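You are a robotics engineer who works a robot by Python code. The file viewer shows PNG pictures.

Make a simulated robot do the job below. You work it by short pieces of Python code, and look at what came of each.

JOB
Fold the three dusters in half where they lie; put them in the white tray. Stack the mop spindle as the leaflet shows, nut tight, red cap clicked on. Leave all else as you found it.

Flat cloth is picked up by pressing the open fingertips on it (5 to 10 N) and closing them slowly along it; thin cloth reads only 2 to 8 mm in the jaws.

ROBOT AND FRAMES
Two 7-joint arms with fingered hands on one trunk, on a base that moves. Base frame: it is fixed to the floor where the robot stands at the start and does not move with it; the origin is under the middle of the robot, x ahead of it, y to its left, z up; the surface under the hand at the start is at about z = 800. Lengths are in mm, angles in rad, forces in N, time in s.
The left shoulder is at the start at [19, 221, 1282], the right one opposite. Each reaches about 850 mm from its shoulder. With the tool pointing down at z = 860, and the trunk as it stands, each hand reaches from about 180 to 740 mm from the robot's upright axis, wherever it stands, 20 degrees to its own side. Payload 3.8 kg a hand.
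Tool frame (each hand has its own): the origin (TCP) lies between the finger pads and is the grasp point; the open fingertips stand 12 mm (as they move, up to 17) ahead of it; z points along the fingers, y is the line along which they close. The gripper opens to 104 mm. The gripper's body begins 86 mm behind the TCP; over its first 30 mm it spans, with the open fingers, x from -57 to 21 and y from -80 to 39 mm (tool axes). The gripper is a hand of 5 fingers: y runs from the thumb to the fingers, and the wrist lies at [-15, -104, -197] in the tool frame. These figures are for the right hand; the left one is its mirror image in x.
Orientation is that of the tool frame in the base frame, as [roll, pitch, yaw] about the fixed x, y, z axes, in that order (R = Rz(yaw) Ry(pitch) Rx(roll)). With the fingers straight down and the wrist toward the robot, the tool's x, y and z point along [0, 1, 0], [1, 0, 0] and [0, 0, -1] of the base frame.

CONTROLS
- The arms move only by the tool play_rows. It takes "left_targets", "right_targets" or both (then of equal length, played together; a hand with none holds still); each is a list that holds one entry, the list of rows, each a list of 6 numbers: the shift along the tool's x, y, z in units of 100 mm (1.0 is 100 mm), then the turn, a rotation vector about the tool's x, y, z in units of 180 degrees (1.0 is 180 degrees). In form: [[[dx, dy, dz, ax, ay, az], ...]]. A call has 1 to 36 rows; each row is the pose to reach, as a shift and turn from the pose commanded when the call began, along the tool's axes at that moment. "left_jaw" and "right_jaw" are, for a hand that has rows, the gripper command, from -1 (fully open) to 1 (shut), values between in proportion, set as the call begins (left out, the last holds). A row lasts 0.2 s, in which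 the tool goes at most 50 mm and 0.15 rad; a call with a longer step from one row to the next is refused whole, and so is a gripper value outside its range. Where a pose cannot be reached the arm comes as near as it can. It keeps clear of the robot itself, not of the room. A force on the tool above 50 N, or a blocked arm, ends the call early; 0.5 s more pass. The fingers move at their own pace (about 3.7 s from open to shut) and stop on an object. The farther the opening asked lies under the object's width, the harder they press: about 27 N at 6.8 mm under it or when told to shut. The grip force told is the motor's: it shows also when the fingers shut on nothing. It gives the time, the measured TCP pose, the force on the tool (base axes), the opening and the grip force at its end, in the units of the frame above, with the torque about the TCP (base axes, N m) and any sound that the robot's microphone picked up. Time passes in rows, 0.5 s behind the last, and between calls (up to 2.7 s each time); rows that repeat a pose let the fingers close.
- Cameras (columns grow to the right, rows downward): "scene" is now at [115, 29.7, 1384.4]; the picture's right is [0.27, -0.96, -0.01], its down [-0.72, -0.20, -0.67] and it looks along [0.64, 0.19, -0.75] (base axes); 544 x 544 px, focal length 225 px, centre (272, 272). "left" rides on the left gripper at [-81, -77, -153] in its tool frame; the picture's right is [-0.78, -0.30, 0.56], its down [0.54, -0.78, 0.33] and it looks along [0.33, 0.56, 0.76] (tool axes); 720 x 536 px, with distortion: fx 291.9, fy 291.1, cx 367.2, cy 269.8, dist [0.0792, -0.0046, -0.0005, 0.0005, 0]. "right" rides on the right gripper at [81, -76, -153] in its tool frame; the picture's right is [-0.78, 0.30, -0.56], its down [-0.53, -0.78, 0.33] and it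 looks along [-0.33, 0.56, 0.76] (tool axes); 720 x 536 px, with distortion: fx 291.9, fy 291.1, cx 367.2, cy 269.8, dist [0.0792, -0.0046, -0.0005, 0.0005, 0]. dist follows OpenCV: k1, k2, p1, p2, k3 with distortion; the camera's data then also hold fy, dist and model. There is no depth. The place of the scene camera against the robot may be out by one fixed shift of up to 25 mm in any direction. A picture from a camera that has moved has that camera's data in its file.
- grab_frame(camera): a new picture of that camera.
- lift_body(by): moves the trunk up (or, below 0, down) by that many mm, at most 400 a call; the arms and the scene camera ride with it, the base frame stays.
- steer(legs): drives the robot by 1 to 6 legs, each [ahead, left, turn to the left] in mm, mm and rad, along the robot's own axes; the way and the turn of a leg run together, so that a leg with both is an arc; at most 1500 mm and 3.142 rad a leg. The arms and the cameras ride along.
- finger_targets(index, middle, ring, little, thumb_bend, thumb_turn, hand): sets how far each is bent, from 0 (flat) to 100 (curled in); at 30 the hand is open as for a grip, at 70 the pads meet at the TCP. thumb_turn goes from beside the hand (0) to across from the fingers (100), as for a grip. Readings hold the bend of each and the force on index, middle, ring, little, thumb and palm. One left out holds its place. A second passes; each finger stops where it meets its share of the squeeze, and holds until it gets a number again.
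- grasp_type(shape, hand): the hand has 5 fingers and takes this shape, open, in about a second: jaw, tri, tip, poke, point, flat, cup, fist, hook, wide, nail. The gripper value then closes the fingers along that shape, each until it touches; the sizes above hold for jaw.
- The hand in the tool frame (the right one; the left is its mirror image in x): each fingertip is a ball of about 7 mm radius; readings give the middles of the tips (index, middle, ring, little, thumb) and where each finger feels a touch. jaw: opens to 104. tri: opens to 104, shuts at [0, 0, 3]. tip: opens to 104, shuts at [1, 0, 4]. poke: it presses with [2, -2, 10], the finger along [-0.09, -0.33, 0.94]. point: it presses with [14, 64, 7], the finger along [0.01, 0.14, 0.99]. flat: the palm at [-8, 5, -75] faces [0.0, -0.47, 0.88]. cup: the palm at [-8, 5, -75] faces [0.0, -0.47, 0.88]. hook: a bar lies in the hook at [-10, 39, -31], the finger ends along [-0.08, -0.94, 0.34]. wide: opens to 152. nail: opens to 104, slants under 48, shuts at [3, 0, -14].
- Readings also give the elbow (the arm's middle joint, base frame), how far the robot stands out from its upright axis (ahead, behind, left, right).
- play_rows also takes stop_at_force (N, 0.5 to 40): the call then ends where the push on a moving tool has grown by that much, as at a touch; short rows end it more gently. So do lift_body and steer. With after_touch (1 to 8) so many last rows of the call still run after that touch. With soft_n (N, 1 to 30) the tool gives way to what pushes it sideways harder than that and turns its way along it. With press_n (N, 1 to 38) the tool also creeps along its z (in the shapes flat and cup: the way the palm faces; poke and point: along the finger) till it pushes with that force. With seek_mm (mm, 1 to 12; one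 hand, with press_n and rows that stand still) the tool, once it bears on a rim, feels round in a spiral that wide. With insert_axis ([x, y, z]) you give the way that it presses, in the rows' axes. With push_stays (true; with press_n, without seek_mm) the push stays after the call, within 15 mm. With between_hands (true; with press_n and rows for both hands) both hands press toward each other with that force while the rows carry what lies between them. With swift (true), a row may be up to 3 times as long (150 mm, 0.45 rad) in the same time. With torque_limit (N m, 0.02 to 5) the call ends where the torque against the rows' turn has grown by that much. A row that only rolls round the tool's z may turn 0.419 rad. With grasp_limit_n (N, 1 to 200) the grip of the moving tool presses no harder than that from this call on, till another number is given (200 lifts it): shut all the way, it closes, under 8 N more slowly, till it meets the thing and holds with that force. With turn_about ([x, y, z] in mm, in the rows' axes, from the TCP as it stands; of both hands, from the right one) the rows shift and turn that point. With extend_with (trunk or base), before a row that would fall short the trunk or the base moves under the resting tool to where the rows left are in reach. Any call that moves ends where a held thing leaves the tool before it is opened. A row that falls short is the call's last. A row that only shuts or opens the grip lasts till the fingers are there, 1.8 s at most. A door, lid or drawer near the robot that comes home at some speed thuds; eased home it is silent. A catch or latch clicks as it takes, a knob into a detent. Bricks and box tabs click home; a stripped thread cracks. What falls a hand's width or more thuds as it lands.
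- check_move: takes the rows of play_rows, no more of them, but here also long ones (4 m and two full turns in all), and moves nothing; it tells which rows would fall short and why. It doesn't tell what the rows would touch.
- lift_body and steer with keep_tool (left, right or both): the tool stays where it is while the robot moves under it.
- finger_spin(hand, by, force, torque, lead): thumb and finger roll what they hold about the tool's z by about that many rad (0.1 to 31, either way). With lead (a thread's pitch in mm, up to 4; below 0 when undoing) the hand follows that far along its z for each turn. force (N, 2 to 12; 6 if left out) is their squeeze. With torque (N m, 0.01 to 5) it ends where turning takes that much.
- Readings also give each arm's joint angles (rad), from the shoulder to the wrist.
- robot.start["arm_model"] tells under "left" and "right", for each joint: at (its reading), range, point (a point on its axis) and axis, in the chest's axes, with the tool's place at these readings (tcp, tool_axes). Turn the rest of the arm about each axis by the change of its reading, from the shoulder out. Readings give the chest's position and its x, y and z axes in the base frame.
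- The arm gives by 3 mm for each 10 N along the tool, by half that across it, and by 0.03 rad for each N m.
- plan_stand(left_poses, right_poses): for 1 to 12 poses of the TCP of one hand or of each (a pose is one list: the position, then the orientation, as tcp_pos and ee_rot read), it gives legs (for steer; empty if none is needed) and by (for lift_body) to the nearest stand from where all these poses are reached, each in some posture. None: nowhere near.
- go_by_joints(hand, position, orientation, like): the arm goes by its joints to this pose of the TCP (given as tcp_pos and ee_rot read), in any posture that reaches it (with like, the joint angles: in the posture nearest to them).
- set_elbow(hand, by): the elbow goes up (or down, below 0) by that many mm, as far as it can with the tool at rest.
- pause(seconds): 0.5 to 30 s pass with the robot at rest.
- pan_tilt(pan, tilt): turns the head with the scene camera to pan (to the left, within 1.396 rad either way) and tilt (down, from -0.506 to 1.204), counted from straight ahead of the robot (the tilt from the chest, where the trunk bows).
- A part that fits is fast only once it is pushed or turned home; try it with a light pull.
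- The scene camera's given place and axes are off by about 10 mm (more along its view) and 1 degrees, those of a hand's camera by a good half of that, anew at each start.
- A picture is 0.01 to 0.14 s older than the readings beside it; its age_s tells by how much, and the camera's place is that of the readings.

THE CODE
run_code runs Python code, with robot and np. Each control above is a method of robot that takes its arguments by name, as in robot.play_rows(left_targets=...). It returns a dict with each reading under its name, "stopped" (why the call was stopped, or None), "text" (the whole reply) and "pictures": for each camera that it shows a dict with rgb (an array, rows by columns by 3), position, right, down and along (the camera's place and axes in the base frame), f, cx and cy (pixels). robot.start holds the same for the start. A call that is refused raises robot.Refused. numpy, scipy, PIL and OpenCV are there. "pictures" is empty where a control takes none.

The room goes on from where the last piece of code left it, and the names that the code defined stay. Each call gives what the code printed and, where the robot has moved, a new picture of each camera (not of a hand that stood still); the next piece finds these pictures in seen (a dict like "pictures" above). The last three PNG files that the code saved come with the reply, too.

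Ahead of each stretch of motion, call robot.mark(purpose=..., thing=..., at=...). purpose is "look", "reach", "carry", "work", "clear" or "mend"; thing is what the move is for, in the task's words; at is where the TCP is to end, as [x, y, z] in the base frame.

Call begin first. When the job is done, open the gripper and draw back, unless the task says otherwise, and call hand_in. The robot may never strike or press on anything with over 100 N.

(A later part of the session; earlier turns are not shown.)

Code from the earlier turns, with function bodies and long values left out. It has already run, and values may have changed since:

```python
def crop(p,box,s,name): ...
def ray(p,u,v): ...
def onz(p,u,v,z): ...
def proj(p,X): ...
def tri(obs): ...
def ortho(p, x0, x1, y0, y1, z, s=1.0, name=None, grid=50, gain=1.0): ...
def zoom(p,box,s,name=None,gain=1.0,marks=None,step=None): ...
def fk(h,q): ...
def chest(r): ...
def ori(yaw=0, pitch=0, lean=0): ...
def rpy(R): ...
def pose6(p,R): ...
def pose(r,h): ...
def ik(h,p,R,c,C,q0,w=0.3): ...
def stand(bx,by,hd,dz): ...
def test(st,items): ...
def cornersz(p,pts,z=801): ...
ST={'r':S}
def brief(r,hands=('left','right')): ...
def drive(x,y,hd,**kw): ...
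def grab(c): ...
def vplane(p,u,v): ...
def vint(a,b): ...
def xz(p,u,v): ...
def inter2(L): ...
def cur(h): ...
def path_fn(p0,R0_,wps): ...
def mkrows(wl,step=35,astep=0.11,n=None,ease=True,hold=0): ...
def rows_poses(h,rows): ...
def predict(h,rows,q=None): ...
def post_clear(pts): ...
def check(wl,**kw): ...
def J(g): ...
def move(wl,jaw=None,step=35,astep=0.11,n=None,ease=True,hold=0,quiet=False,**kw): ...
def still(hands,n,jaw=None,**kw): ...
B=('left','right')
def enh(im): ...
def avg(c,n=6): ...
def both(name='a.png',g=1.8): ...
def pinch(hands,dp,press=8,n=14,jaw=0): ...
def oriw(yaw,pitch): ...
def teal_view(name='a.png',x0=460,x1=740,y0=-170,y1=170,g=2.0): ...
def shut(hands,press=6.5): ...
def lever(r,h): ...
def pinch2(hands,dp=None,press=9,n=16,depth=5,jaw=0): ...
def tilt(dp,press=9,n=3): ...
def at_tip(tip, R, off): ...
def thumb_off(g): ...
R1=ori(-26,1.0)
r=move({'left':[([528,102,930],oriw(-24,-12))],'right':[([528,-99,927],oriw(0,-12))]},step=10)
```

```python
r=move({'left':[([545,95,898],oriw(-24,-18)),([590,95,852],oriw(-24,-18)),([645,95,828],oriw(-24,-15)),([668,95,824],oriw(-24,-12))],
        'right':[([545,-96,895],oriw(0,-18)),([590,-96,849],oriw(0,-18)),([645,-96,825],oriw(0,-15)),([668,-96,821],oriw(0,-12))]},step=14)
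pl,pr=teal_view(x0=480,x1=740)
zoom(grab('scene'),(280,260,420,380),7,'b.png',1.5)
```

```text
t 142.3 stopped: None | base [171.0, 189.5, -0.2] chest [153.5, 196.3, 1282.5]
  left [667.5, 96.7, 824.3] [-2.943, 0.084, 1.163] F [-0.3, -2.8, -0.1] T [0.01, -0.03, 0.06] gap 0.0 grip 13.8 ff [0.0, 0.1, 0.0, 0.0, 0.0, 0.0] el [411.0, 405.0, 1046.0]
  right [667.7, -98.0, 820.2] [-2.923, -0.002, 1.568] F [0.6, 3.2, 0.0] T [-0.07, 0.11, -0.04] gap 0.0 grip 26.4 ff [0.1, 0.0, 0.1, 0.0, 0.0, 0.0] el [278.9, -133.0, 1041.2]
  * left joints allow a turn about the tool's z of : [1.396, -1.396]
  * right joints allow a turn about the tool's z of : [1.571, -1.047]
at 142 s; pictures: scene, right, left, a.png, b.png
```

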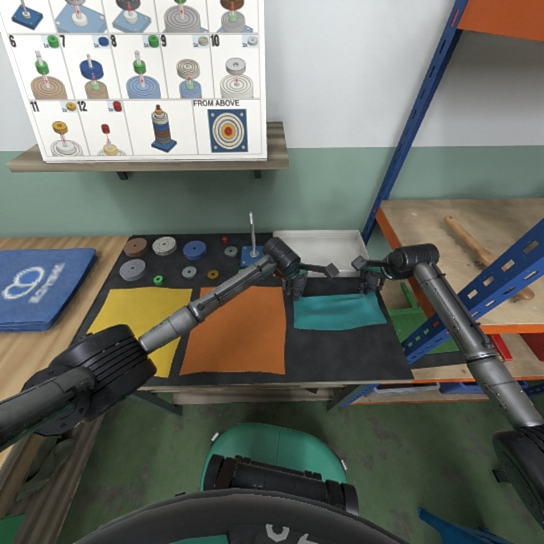

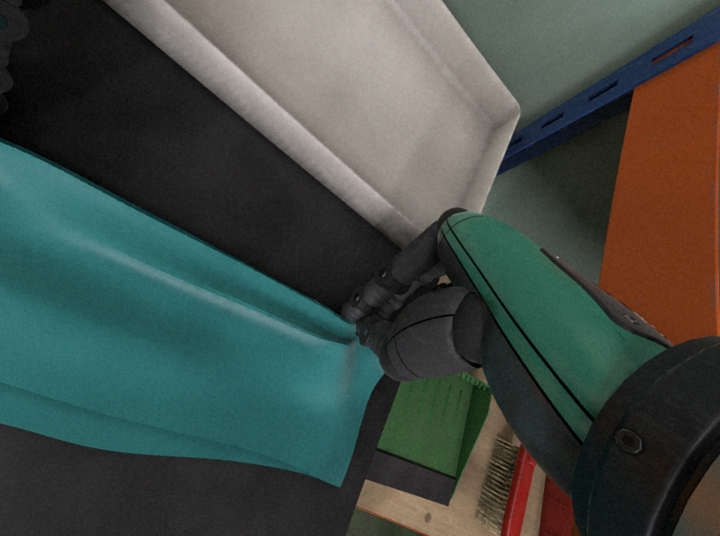

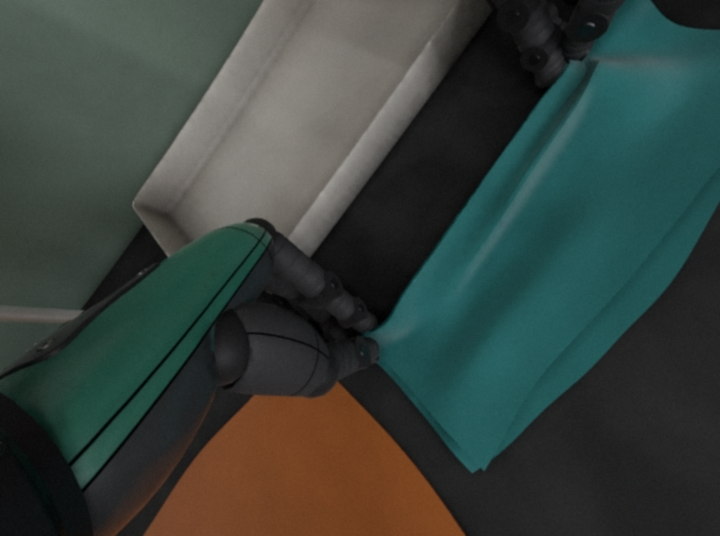

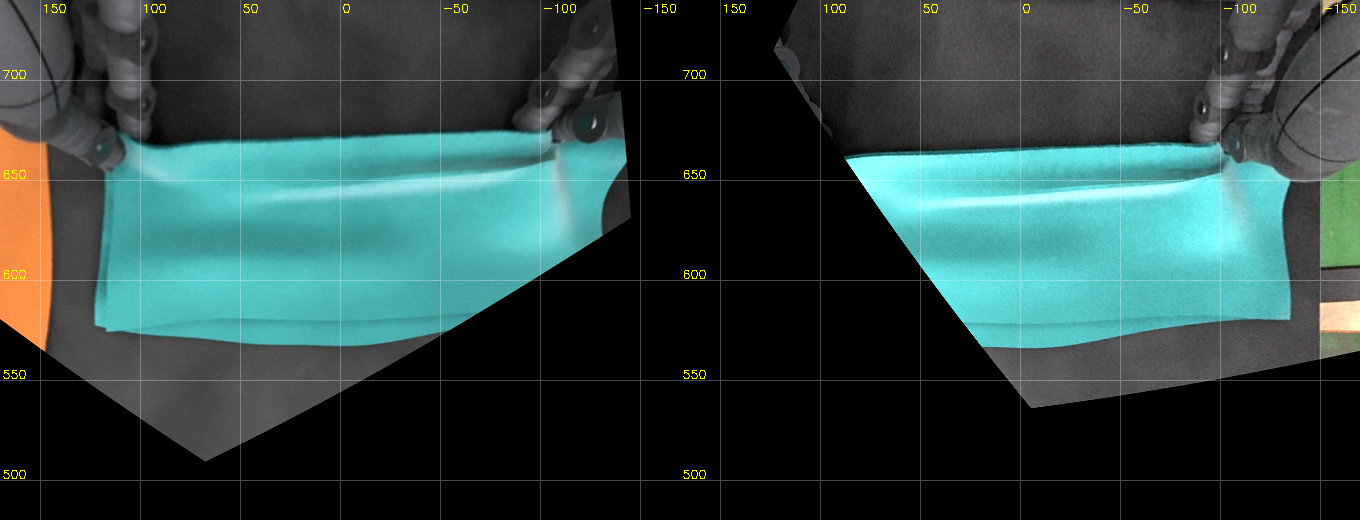

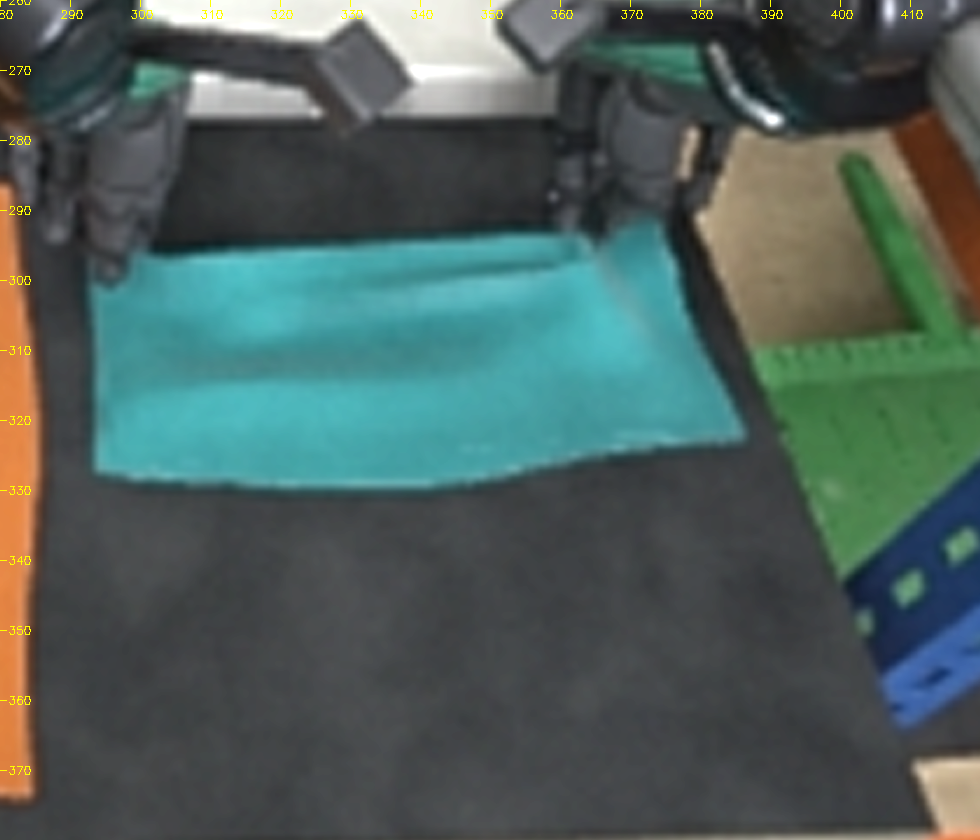

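```python
robot.mark(purpose='clear',thing='teal duster',at=[660,-96,880])
r=move({'left':[([671,93,821],oriw(-24,-15)),([680,93,823],oriw(-24,-17)),([692,93,840],oriw(-24,-14)),([680,95,885],oriw(-22,-4))],
        'right':[([671,-97,818],oriw(0,-15)),([680,-97,820],oriw(0,-17)),([692,-97,837],oriw(0,-14)),([680,-96,882],oriw(0,-4))]},jaw=26,n=14)
pl,pr=teal_view(x0=500,x1=760)
```

```text
t 145.5 stopped: None | base [170.9, 189.5, -0.2] chest [153.2, 196.2, 1282.5]
  left [680.4, 95.5, 885.2] [-3.081, 0.021, 1.183] F [0.0, -0.1, 0.0] T [0.03, 0.0, 0.0] gap 27.3 grip 0.1 ff [0.0, 0.0, 0.0, 0.0, 0.0, 0.0] el [414.1, 416.0, 1047.9]
  right [678.8, -97.2, 882.5] [-3.077, 0.011, 1.573] F [0.5, 0.0, -0.1] T [0.01, 0.05, -0.01] gap 26.8 grip 0.1 ff [0.0, 0.0, 0.0, 0.0, 0.0, 0.0] el [264.2, -145.1, 1037.9]
  * left joints allow a turn about the tool's z of : [1.745, -1.571]
  * right joints allow a turn about the tool's z of : [2.094, -1.571]
at 145 s; pictures: scene, right, left, a.png
```

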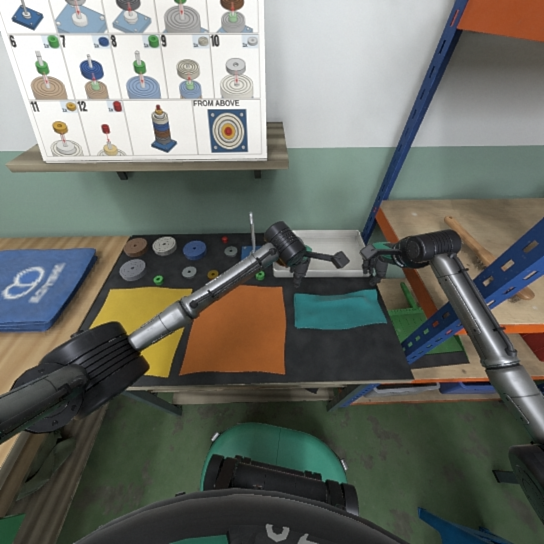

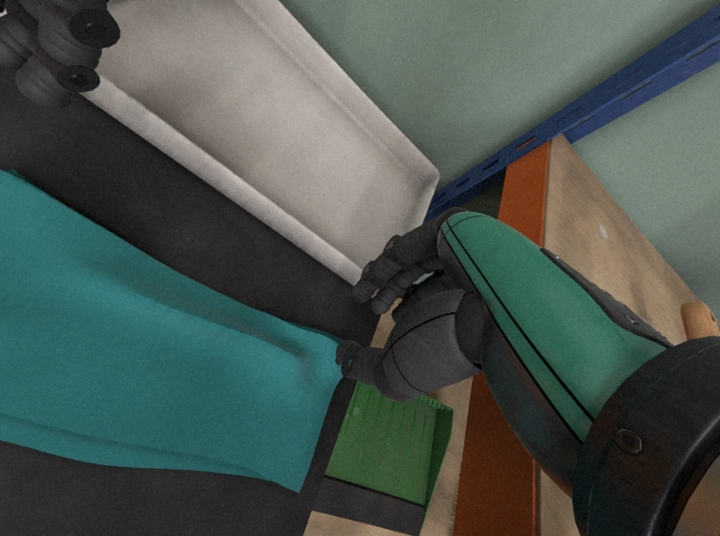

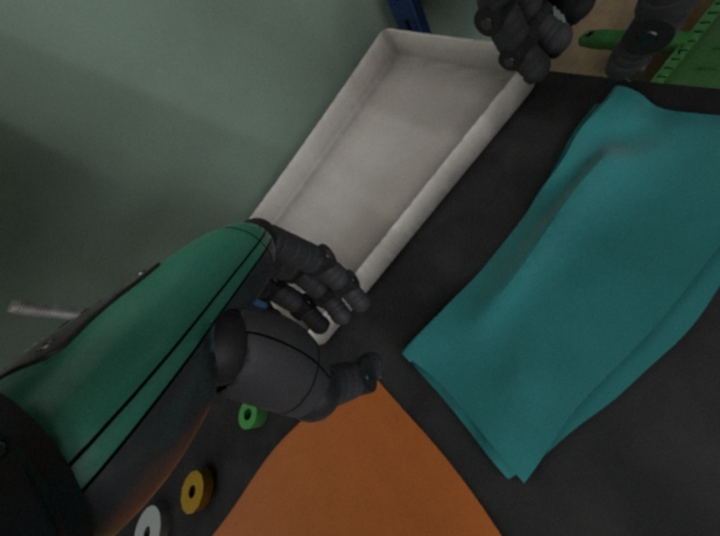

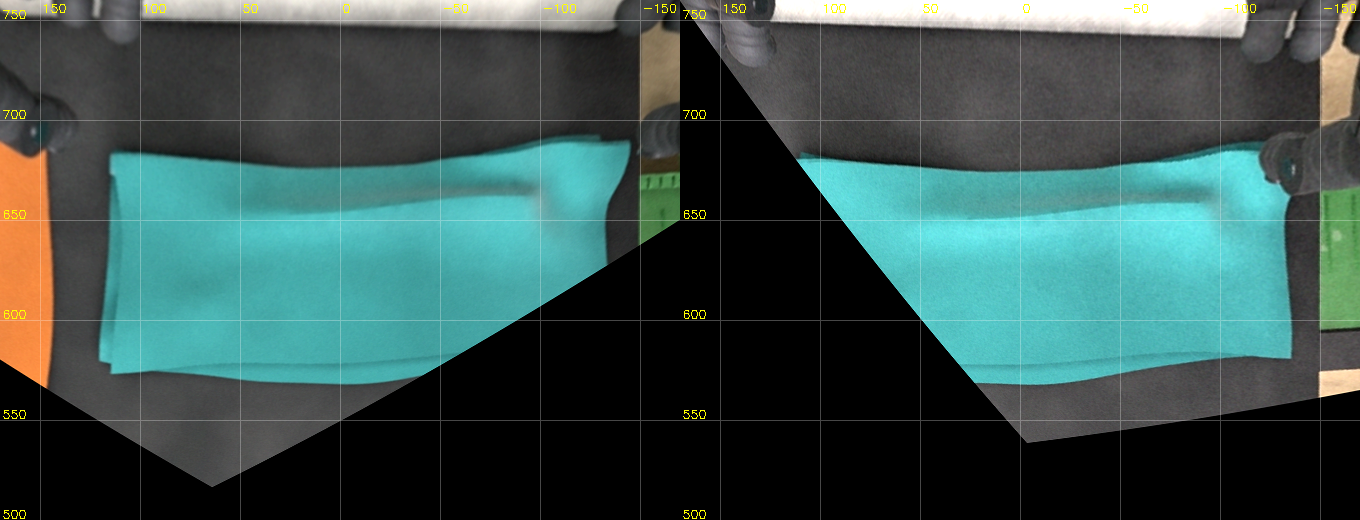

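```python
robot.mark(purpose='reach',thing='orange duster',at=[580,178,814])
Rl=ori(-14,6);Rr=ori(14,6);to=thumb_off(60)
wl={'left':[([640,250,890],ori(-18,3)),(at_tip([549,372,845],Rl,to),Rl)],'right':[([640,50,890],ori(7,3)),(at_tip([545,168,842],Rr,to),Rr)]}
check(wl)
r=move(wl,jaw=60)
pl,pr=teal_view(x0=440,x1=780,y0=110,y1=440,g=1.6)
```

```text
11 rows; every row is in reach
left fingertips at the last pose, as now bent (base frame): [[603.0, 352.0, 849.0], [606.0, 368.0, 849.0], [611.0, 385.0, 853.0], [614.0, 400.0, 865.0], [564.0, 368.0, 846.0]]
right fingertips at the last pose, as now bent (base frame): [[600.0, 188.0, 849.0], [604.0, 172.0, 849.0], [607.0, 156.0, 852.0], [613.0, 141.0, 865.0], [562.0, 173.0, 845.0]]
  left maxerr 0.0 q [-0.27  1.07 -0.4   2.2   0.1  -0.85  1.01] elbow [ 268.  653. 1129.] post 352
  right maxerr 0.0 q [ 0.13  0.12 -0.79  1.8  -0.12 -1.09  0.42] elbow [194. -54. 993.] post 79
t 148.1 stopped: None | base [171.0, 189.5, -0.2] chest [153.1, 196.8, 1282.0]
  left [583.1, 362.8, 851.2] [3.032, 0.004, 1.326] F [-0.1, 0.0, -0.4] T [-0.02, -0.03, -0.01] gap 58.4 grip 0.1 ff [0.0, 0.1, 0.0, 0.0, 0.0, 0.0] el [271.0, 656.0, 1133.2]
  right [581.1, 177.9, 850.1] [3.035, -0.002, 1.807] F [0.4, 0.0, 0.1] T [0.01, 0.06, 0.01] gap 60.1 grip 0.0 ff [0.0, 0.1, 0.1, 0.0, 0.1, 0.0] el [218.2, -82.9, 1000.9]
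  * left joints allow a turn about the tool's z of : [0.524, -1.92]
  * right joints allow a turn about the tool's z of : [0.873, -3.665]
at 148 s; pictures: scene, right, left, a.png
```

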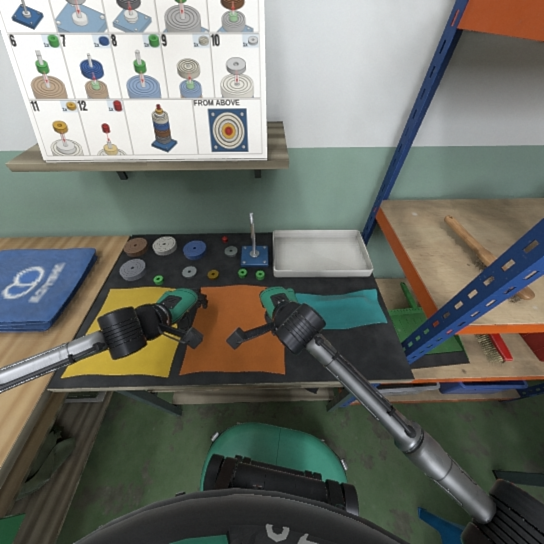

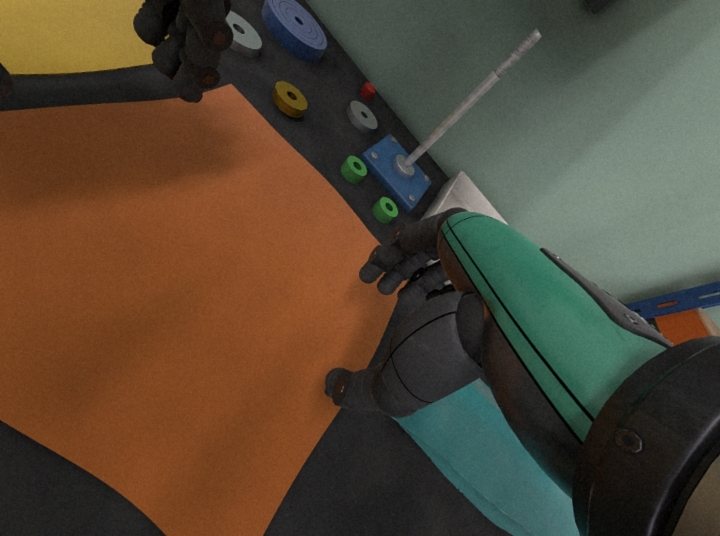

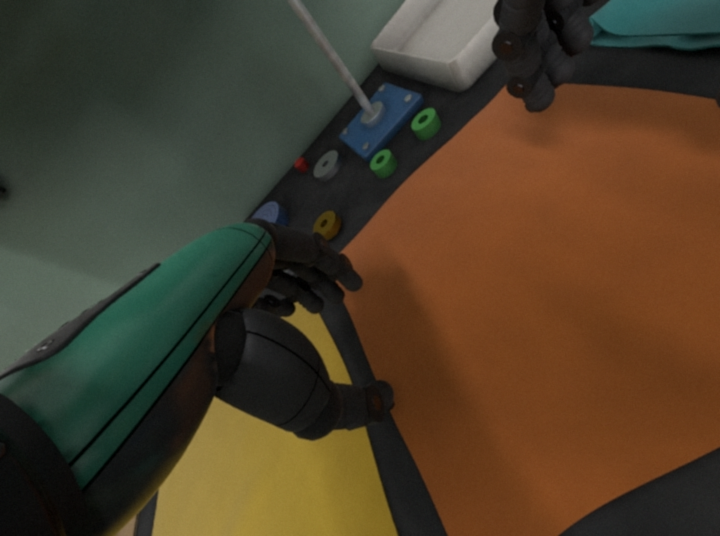

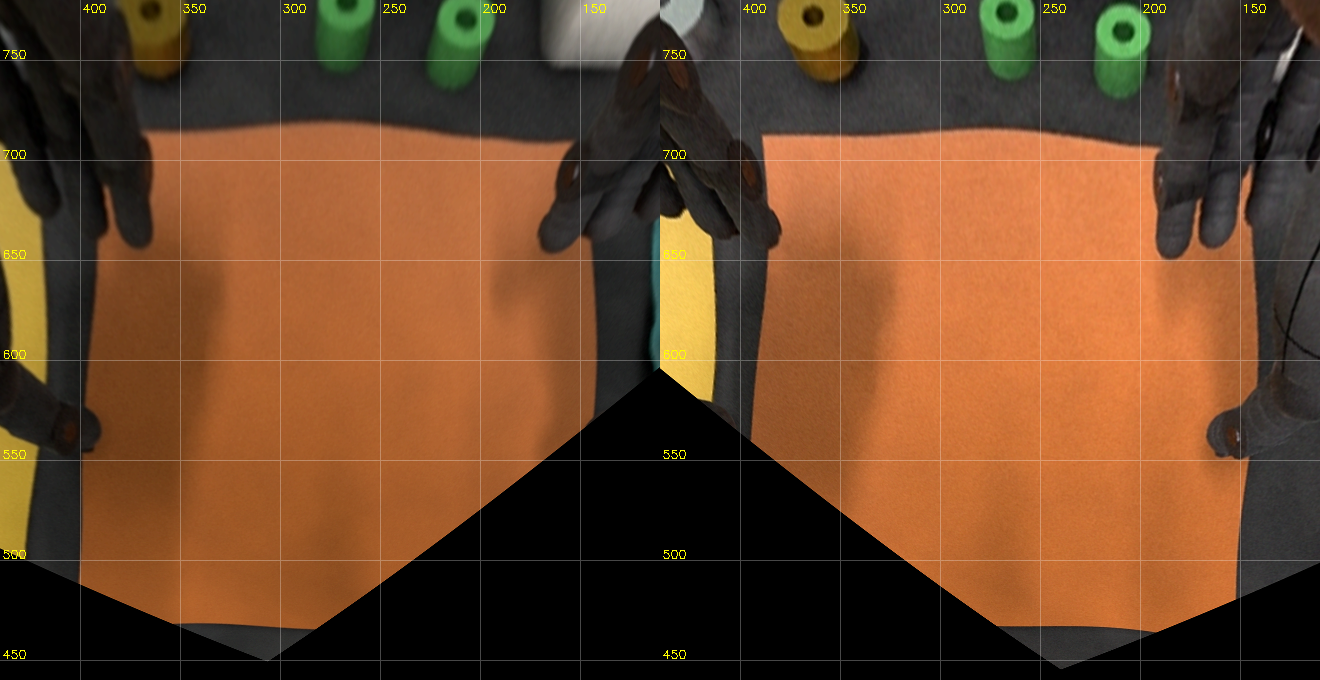

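```python
P5=dict(seen)
robot.mark(purpose='work',thing='orange duster',at=[622,178,813])
r=move({'left':[(at_tip([544,370,812],Rl,to),Rl)],'right':[(at_tip([538,171,808.5],Rr,to),Rr)]},step=14,quiet=True)
r=still(B,3,press_n=4)
pL=pose(r,'left')[0];pR=pose(r,'right')[0]
r=move({'left':[(pL+[25,0,0],Rl)],'right':[(pR+[25,0,0],Rr)]},step=8,press_n=4)
pl,pr=teal_view(x0=440,x1=780,y0=110,y1=440,g=1.6)
```

```text
t 150.4 stopped: None | base [170.9, 189.5, -0.2] chest [152.3, 196.3, 1282.1]
  left [580.4, 360.5, 815.0] [3.044, 0.003, 1.324] F [-0.5, 0.5, 4.1] T [0.03, 0.13, -0.02] gap 59.0 grip 0.1 ff [0.1, 0.1, 0.1, 0.1, 0.0, 0.1] el [263.8, 642.9, 1110.9]
  right [573.4, 180.2, 814.1] [3.039, -0.004, 1.823] F [0.2, -0.2, 4.2] T [-0.04, 0.2, 0.02] gap 60.1 grip 0.0 ff [0.1, 0.1, 0.0, 0.0, 0.1, 0.0] el [208.9, -81.1, 999.0]
  * left_mean force : [-0.39, 0.18, 1.58]
  * right_mean force : [0.09, -0.24, 2.87]
  * left joints allow a turn about the tool's z of : [0.698, -2.443]
  * right joints allow a turn about the tool's z of : [0.698, -3.491]
t 151.7 stopped: None | base [171.0, 189.5, -0.2] chest [152.0, 196.2, 1282.0]
  left [603.5, 361.2, 815.5] [3.04, 0.002, 1.333] F [-2.0, 0.2, 2.4] T [0.0, 0.1, 0.01] gap 58.8 grip 0.1 ff [0.0, 0.0, 0.1, 0.0, 0.0, 0.0] el [276.0, 636.0, 1104.0]
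  right [598.1, 180.4, 814.1] [3.035, -0.002, 1.812] F [-1.9, -0.9, 3.9] T [0.01, 0.18, 0.03] gap 58.8 grip 0.0 ff [0.0, 0.0, 0.1, 0.1, 0.0, 0.0] el [225.9, -73.0, 1001.9]
  * left joints allow a turn about the tool's z of : [0.698, -2.443]
  * right joints allow a turn about the tool's z of : [0.698, -2.443]
at 152 s; pictures: scene, right, left, a.png
```

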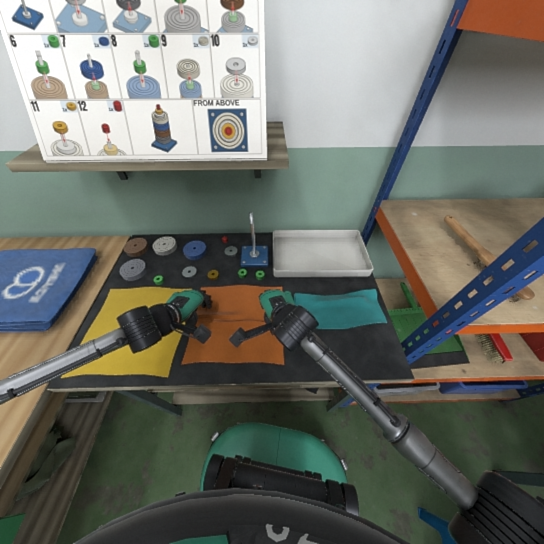

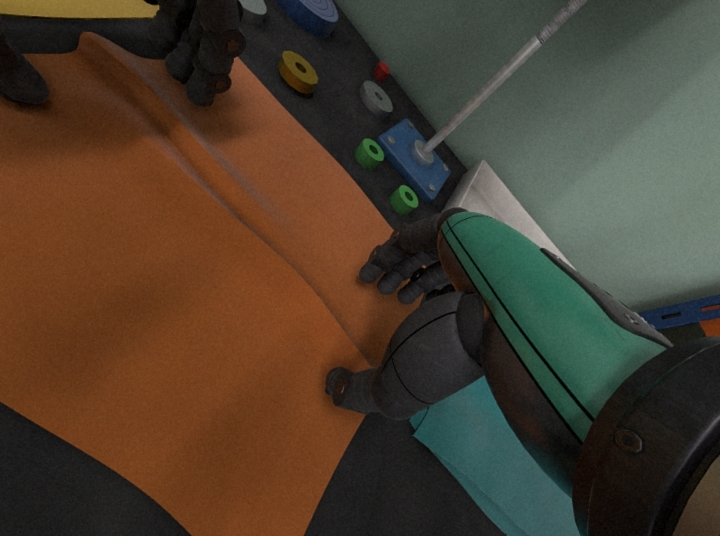

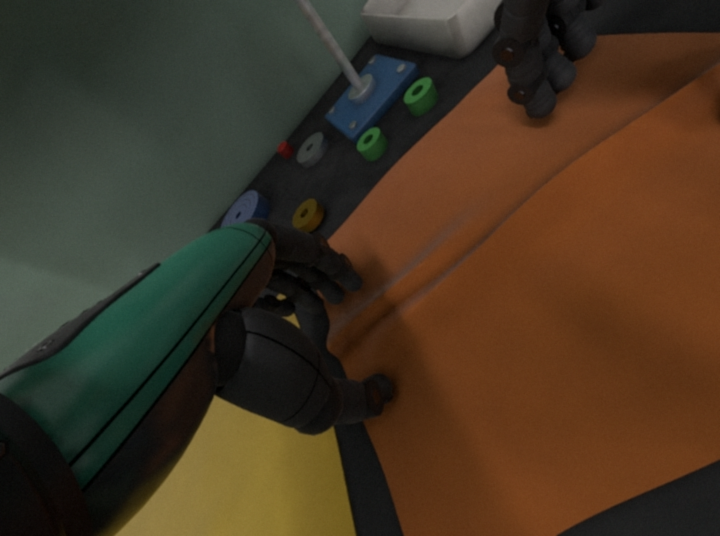

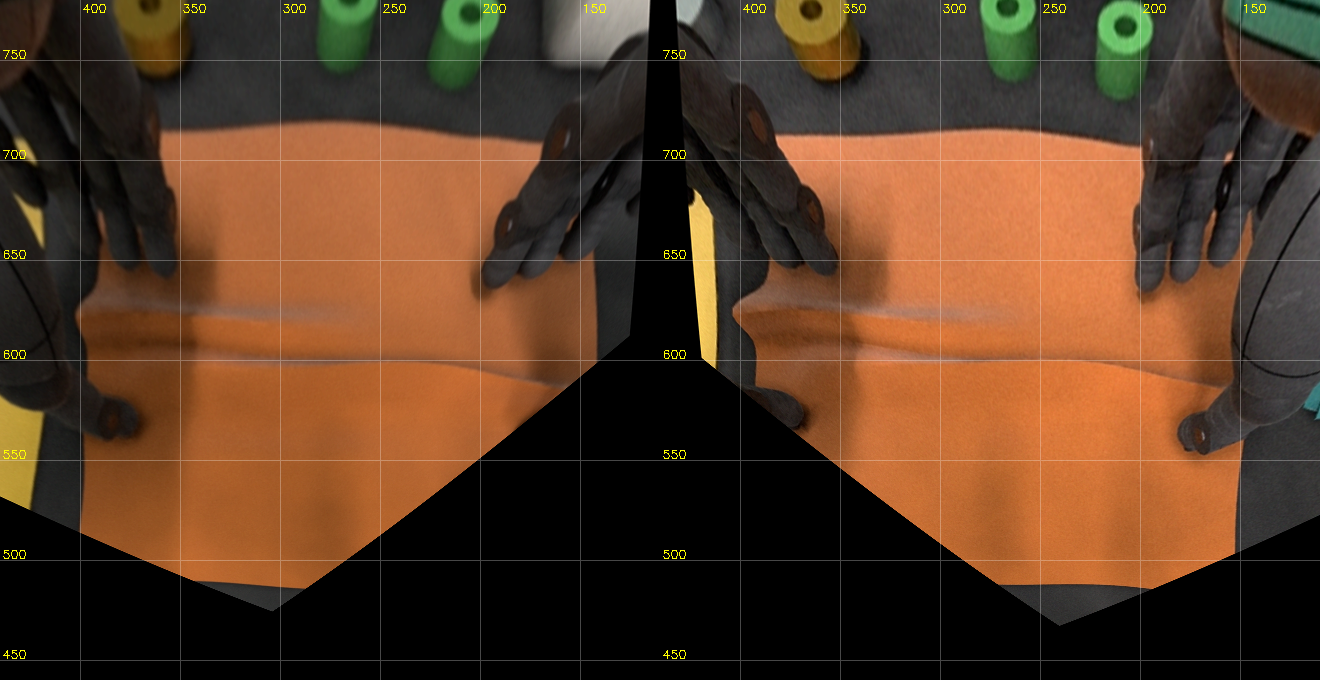

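```python
pL=pose(r,'left')[0];pR=pose(r,'right')[0]
r=move({'left':[(pL+[23,0,0],Rl)],'right':[(pR+[23,0,0],Rr)]},step=8,press_n=4)
pl,pr=teal_view(x0=440,x1=780,y0=110,y1=440,g=1.6)
```

```text
t 153.1 stopped: None | base [170.9, 189.5, -0.2] chest [152.0, 196.5, 1282.0]
  left [626.9, 360.7, 816.0] [3.033, -0.01, 1.324] F [-2.3, 0.1, 2.1] T [0.0, 0.05, 0.01] gap 61.2 grip 0.1 ff [0.0, 0.0, 0.1, 0.1, 0.0, 0.1] el [287.9, 628.0, 1097.2]
  right [621.2, 180.4, 814.9] [3.037, -0.003, 1.812] F [-2.5, -0.1, 3.6] T [-0.01, 0.2, -0.03] gap 63.4 grip 0.0 ff [0.0, 0.0, 0.0, 0.0, 0.1, 0.0] el [244.0, -64.9, 1005.9]
  * left joints allow a turn about the tool's z of : [0.524, -2.443]
  * right joints allow a turn about the tool's z of : [0.698, -2.094]
at 153 s; pictures: scene, right, left, a.png
```

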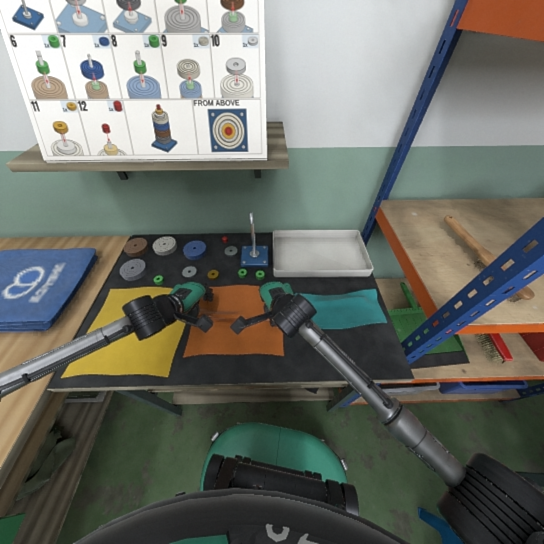

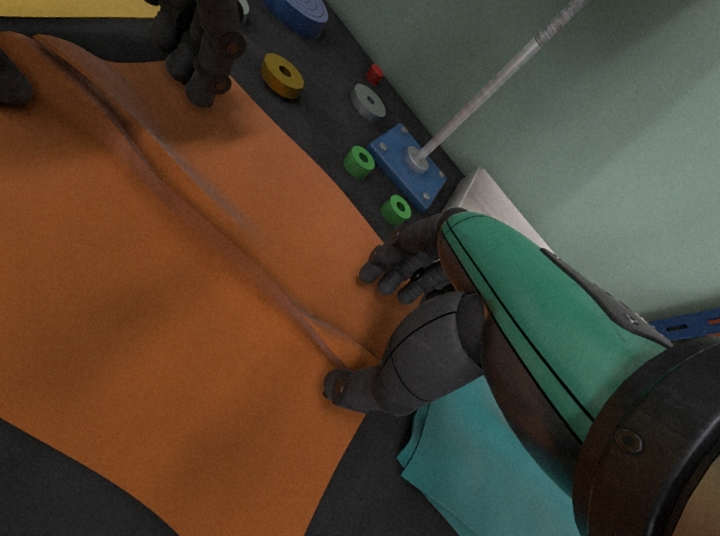

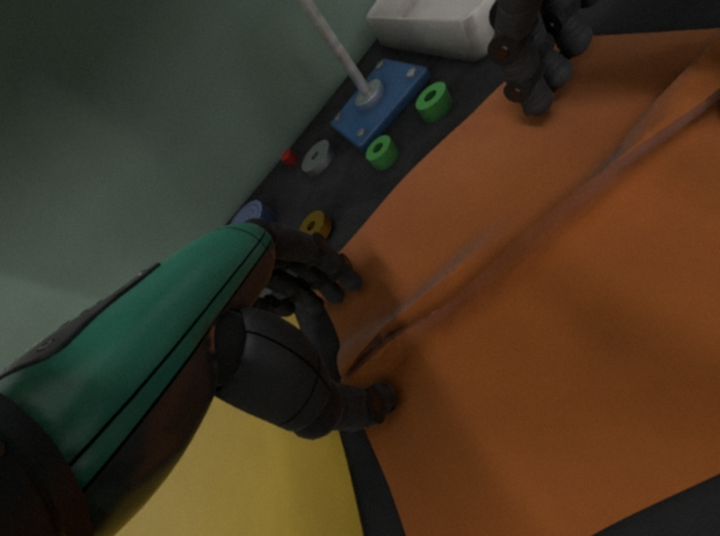

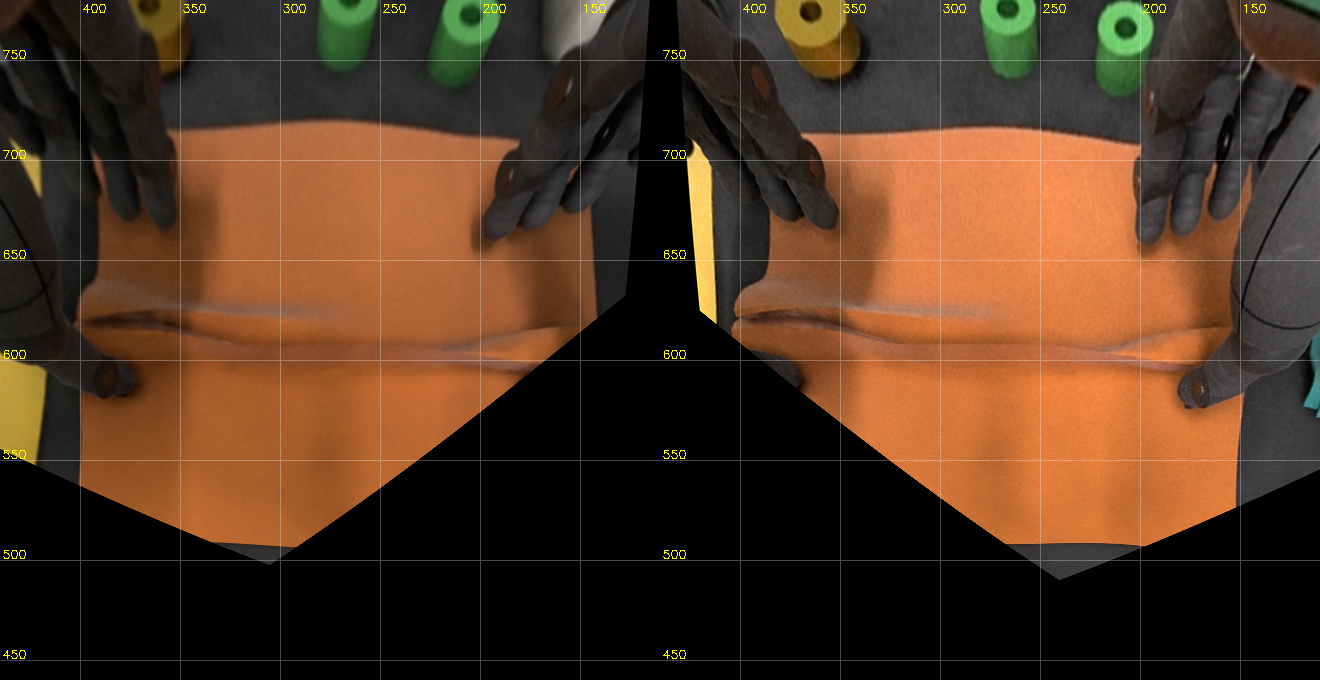

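```python
def sweep_shut(spec,g=60,dz=-1.8,inward=0,lim=14,n=11,hold=4):
    wl={}
    for h,yaw in spec.items():
        p,R=pose(ST['r'],h);R1=ori(yaw,1.0);yd=ori(yaw)[:,1]
        th=p+R@np.array(thumb_off(g))
        e=np.array([th[0],th[1],0])+yd*10;e[2]=p[2]+dz
        e[1]+=inward*(-1 if h=='left' else 1)
        m=p+(e-p)*0.1;m[2]=p[2]+dz*0.55
        wl[h]=[(m,ori(yaw,2)),(e,R1)]
    r=move(wl,jaw=0,n=n,ease=False,hold=hold,grasp_limit_n=lim)
    for h in spec: print(h,r[h+'_fingertips'])
    return r
r=sweep_shut({'left':-14,'right':14},dz=-2.3)
both()
```

```text
t 156.4 stopped: None | base [170.9, 189.5, -0.2] chest [152.9, 196.5, 1282.0]
  left [602.7, 367.4, 814.0] [3.119, 0.007, 1.326] F [1.4, -1.1, 2.6] T [-0.05, -0.03, 0.0] gap 0.0 grip 14.2 ff [0.0, 0.1, 0.0, 0.0, 0.0, 0.0] el [287.9, 638.0, 1110.9]
  right [596.0, 174.2, 811.4] [3.121, 0.002, 1.821] F [0.1, 2.0, 1.8] T [0.01, 0.06, 0.0] gap 0.0 grip 13.9 ff [0.0, 0.0, 0.0, 0.1, 0.0, 0.1] el [237.0, -72.2, 1005.1]
  * left_mean force : [1.6, -1.56, 2.84]
  * right_mean force : [0.53, 2.0, 1.84]
  * left joints allow a turn about the tool's z of : [0.524, -2.269]
  * right joints allow a turn about the tool's z of : [0.873, -2.269]
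left [[-8.6, 3.4, 4.0], [13.1, 3.5, 5.4], [27.9, -1.3, -0.5], [41.6, 1.8, -12.8], [-1.9, -10.9, 4.6]]
right [[6.8, 5.5, 5.0], [-12.5, 3.9, 4.4], [-26.9, -0.1, -0.2], [-41.5, 2.5, -11.8], [0.9, -8.1, 4.3]]
at 156 s; pictures: scene, right, left, a.png
```

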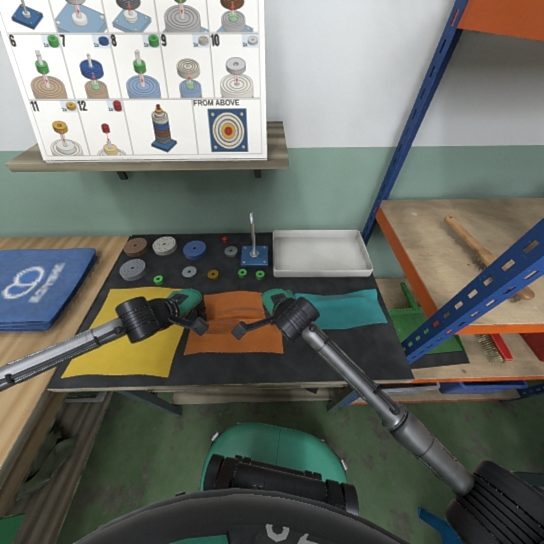

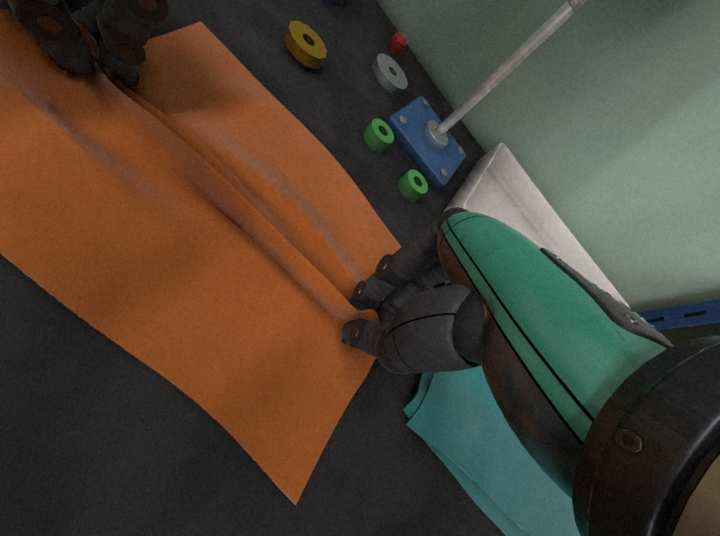

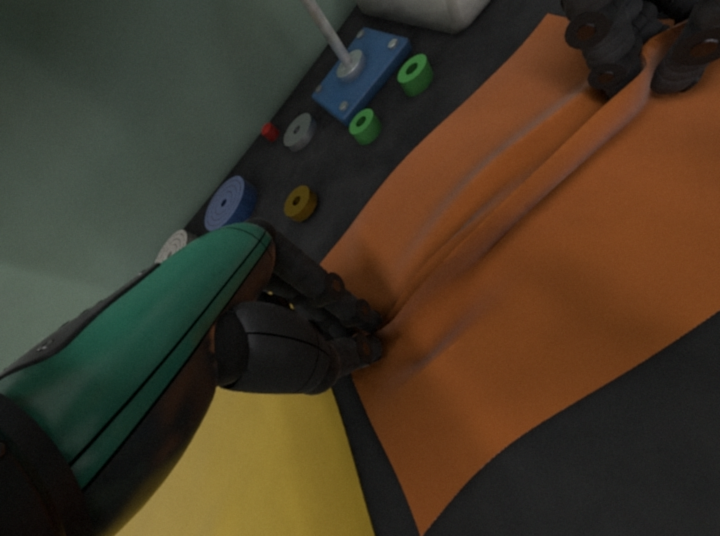

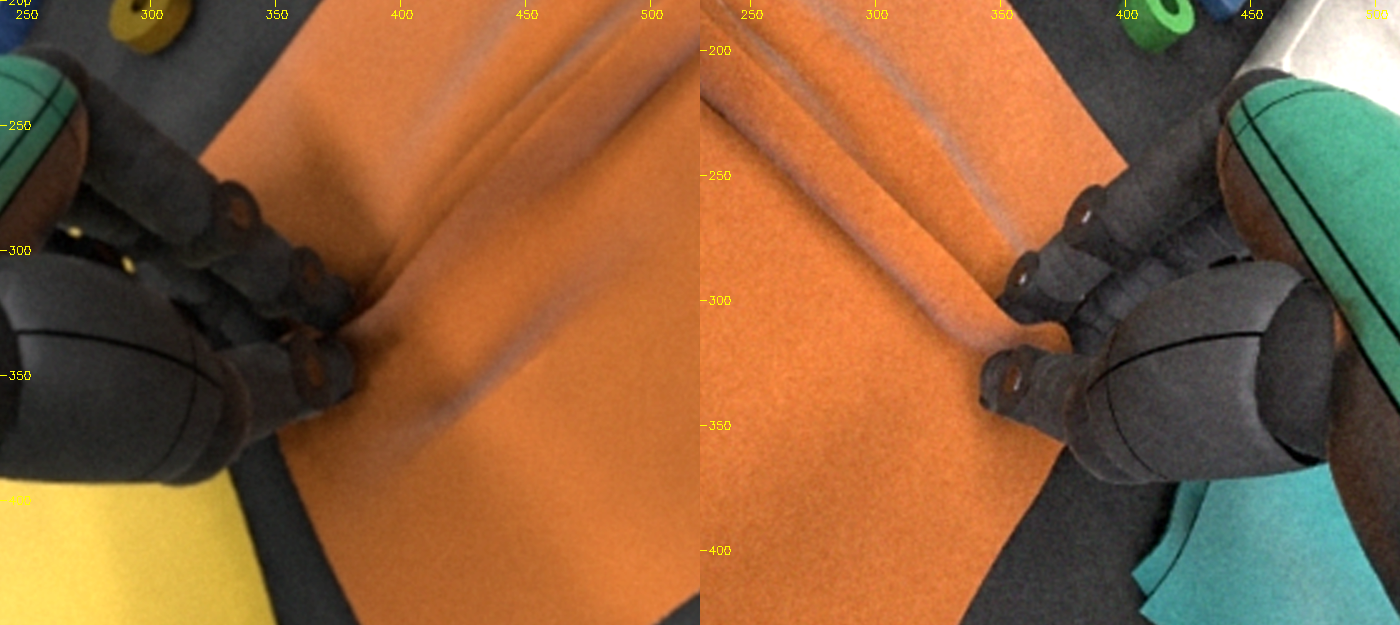

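```python
pl,pr=teal_view(x0=440,x1=780,y0=110,y1=440,g=1.6)
r=move({'left':[([600,367,845],ori(-14,0)),([570,367,900],oriw(-14,-5)),([535,367,928],oriw(-14,-12))],'right':[([595,174,843],ori(14)),([568,174,898],oriw(14,-5)),([533,174,926],oriw(14,-12))]},step=16)
print(r['left_fingertips'],r['right_fingertips'])
```

```text
t 159.2 stopped: None | base [171.0, 189.5, -0.2] chest [153.0, 196.7, 1282.5]
  left [534.9, 366.8, 926.5] [-2.937, 0.046, 1.331] F [0.2, -1.2, 0.2] T [-0.01, 0.03, 0.01] gap 0.0 grip 14.4 ff [0.0, 0.0, 0.0, 0.1, 0.0, 0.0] el [307.9, 679.2, 1205.0]
  right [533.2, 174.4, 925.6] [-2.939, -0.046, 1.805] F [0.6, 1.8, 0.0] T [-0.07, 0.09, -0.02] gap 0.0 grip 13.9 ff [0.0, 0.0, 0.1, 0.1, 0.0, 0.1] el [271.2, -93.0, 1022.9]
  * left joints allow a turn about the tool's z of : [3.84, -1.92]
  * right joints allow a turn about the tool's z of : [0.698, -3.665]
[[-9.1, 2.4, 3.8], [11.8, 0.9, 4.2], [27.9, -1.3, -0.5], [41.6, 1.8, -12.8], [-1.9, -10.9, 4.6]] [[6.8, 5.5, 5.0], [-12.5, 3.9, 4.4], [-26.9, -0.1, -0.2], [-41.5, 2.5, -11.8], [1.5, -6.8, 4.0]]
at 159 s; pictures: scene, right, left, a.png
```

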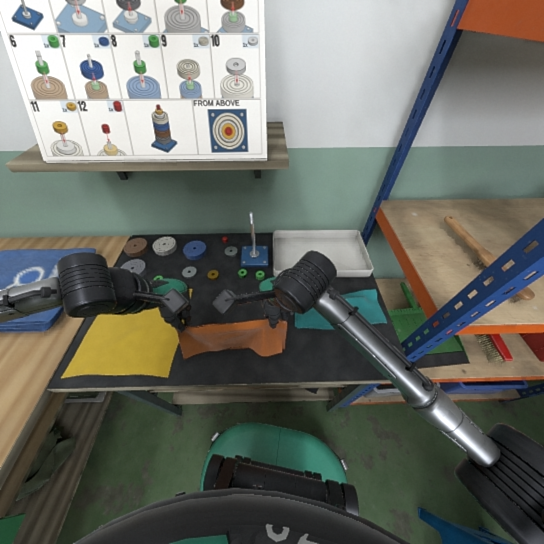

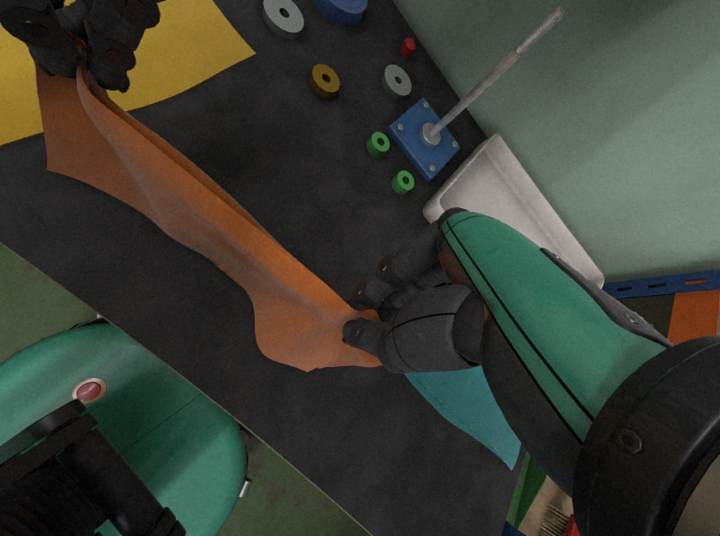

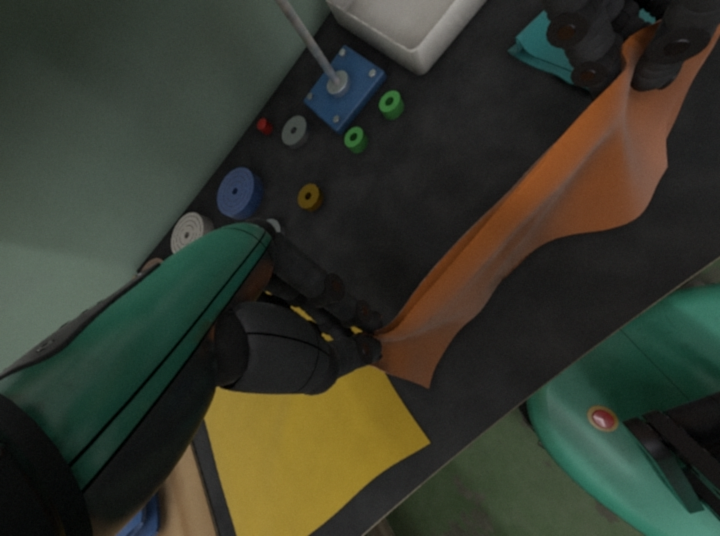

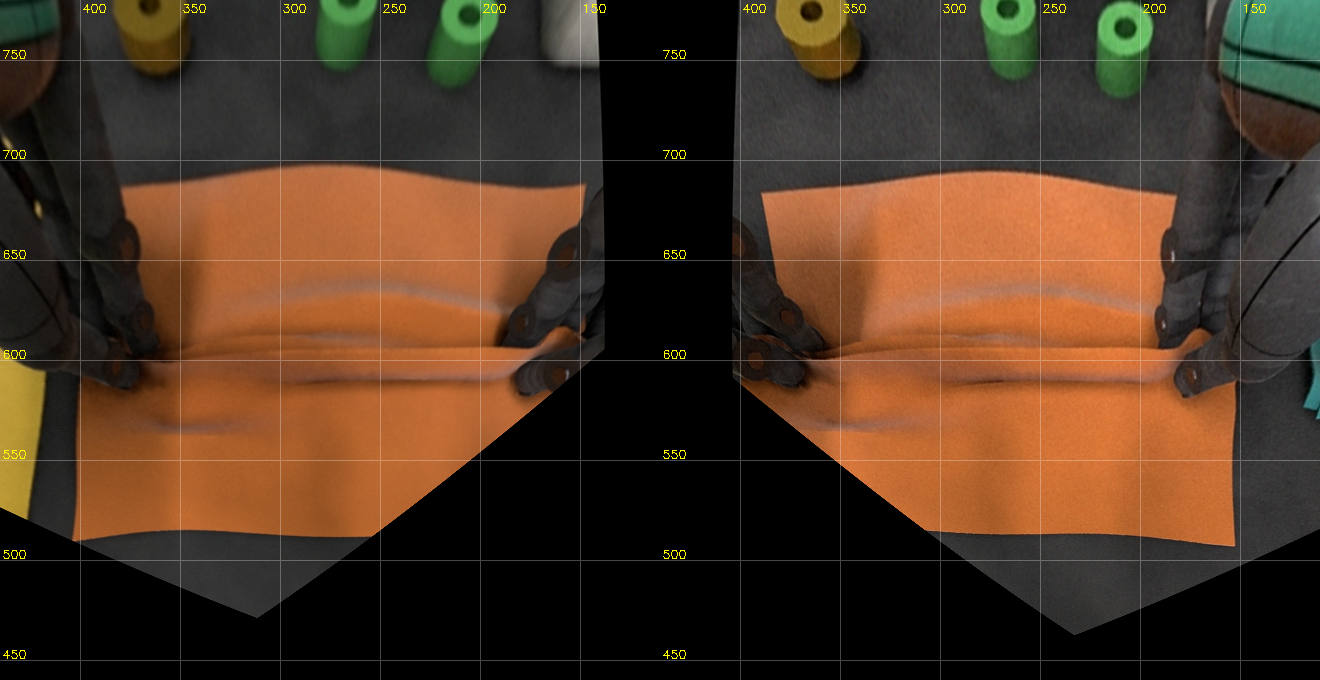

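```python
r=move({'left':[([545,366,895],oriw(-14,-18)),([588,366,850],oriw(-14,-18)),([638,366,826],oriw(-14,-15)),([660,366,822],oriw(-14,-12))],
        'right':[([543,175,893],oriw(14,-18)),([586,175,848],oriw(14,-18)),([636,175,824],oriw(14,-15)),([658,175,820],oriw(14,-12))]},step=14)
pl,pr=teal_view(x0=480,x1=780,y0=110,y1=440,g=1.6)
print(r['left_joint angles'],r['right_joint angles'])
```

```text
t 165.8 stopped: None | base [171.0, 189.5, -0.2] chest [152.9, 196.6, 1281.9]
  left [659.2, 365.8, 821.8] [-2.932, 0.055, 1.335] F [-0.1, -1.3, 0.1] T [-0.04, 0.02, 0.0] gap 0.0 grip 14.0 ff [0.1, 0.0, 0.1, 0.0, 0.0, 0.0] el [344.8, 600.1, 1089.8]
  right [657.0, 175.2, 819.6] [-2.93, -0.05, 1.815] F [0.4, 2.3, 0.5] T [-0.09, 0.1, -0.02] gap 0.0 grip 14.0 ff [0.0, 0.0, 0.1, 0.1, 0.0, 0.1] el [331.9, -49.0, 1052.8]
  * left joints allow a turn about the tool's z of : [2.094, -2.793]
  * right joints allow a turn about the tool's z of : [0.873, -1.047]
[0.248, 0.867, -0.574, 1.751, 0.674, -1.054, 0.536] [0.651, 0.026, -0.937, 1.21, 0.372, -1.171, 0.431]
at 166 s; pictures: scene, right, left, a.png
```

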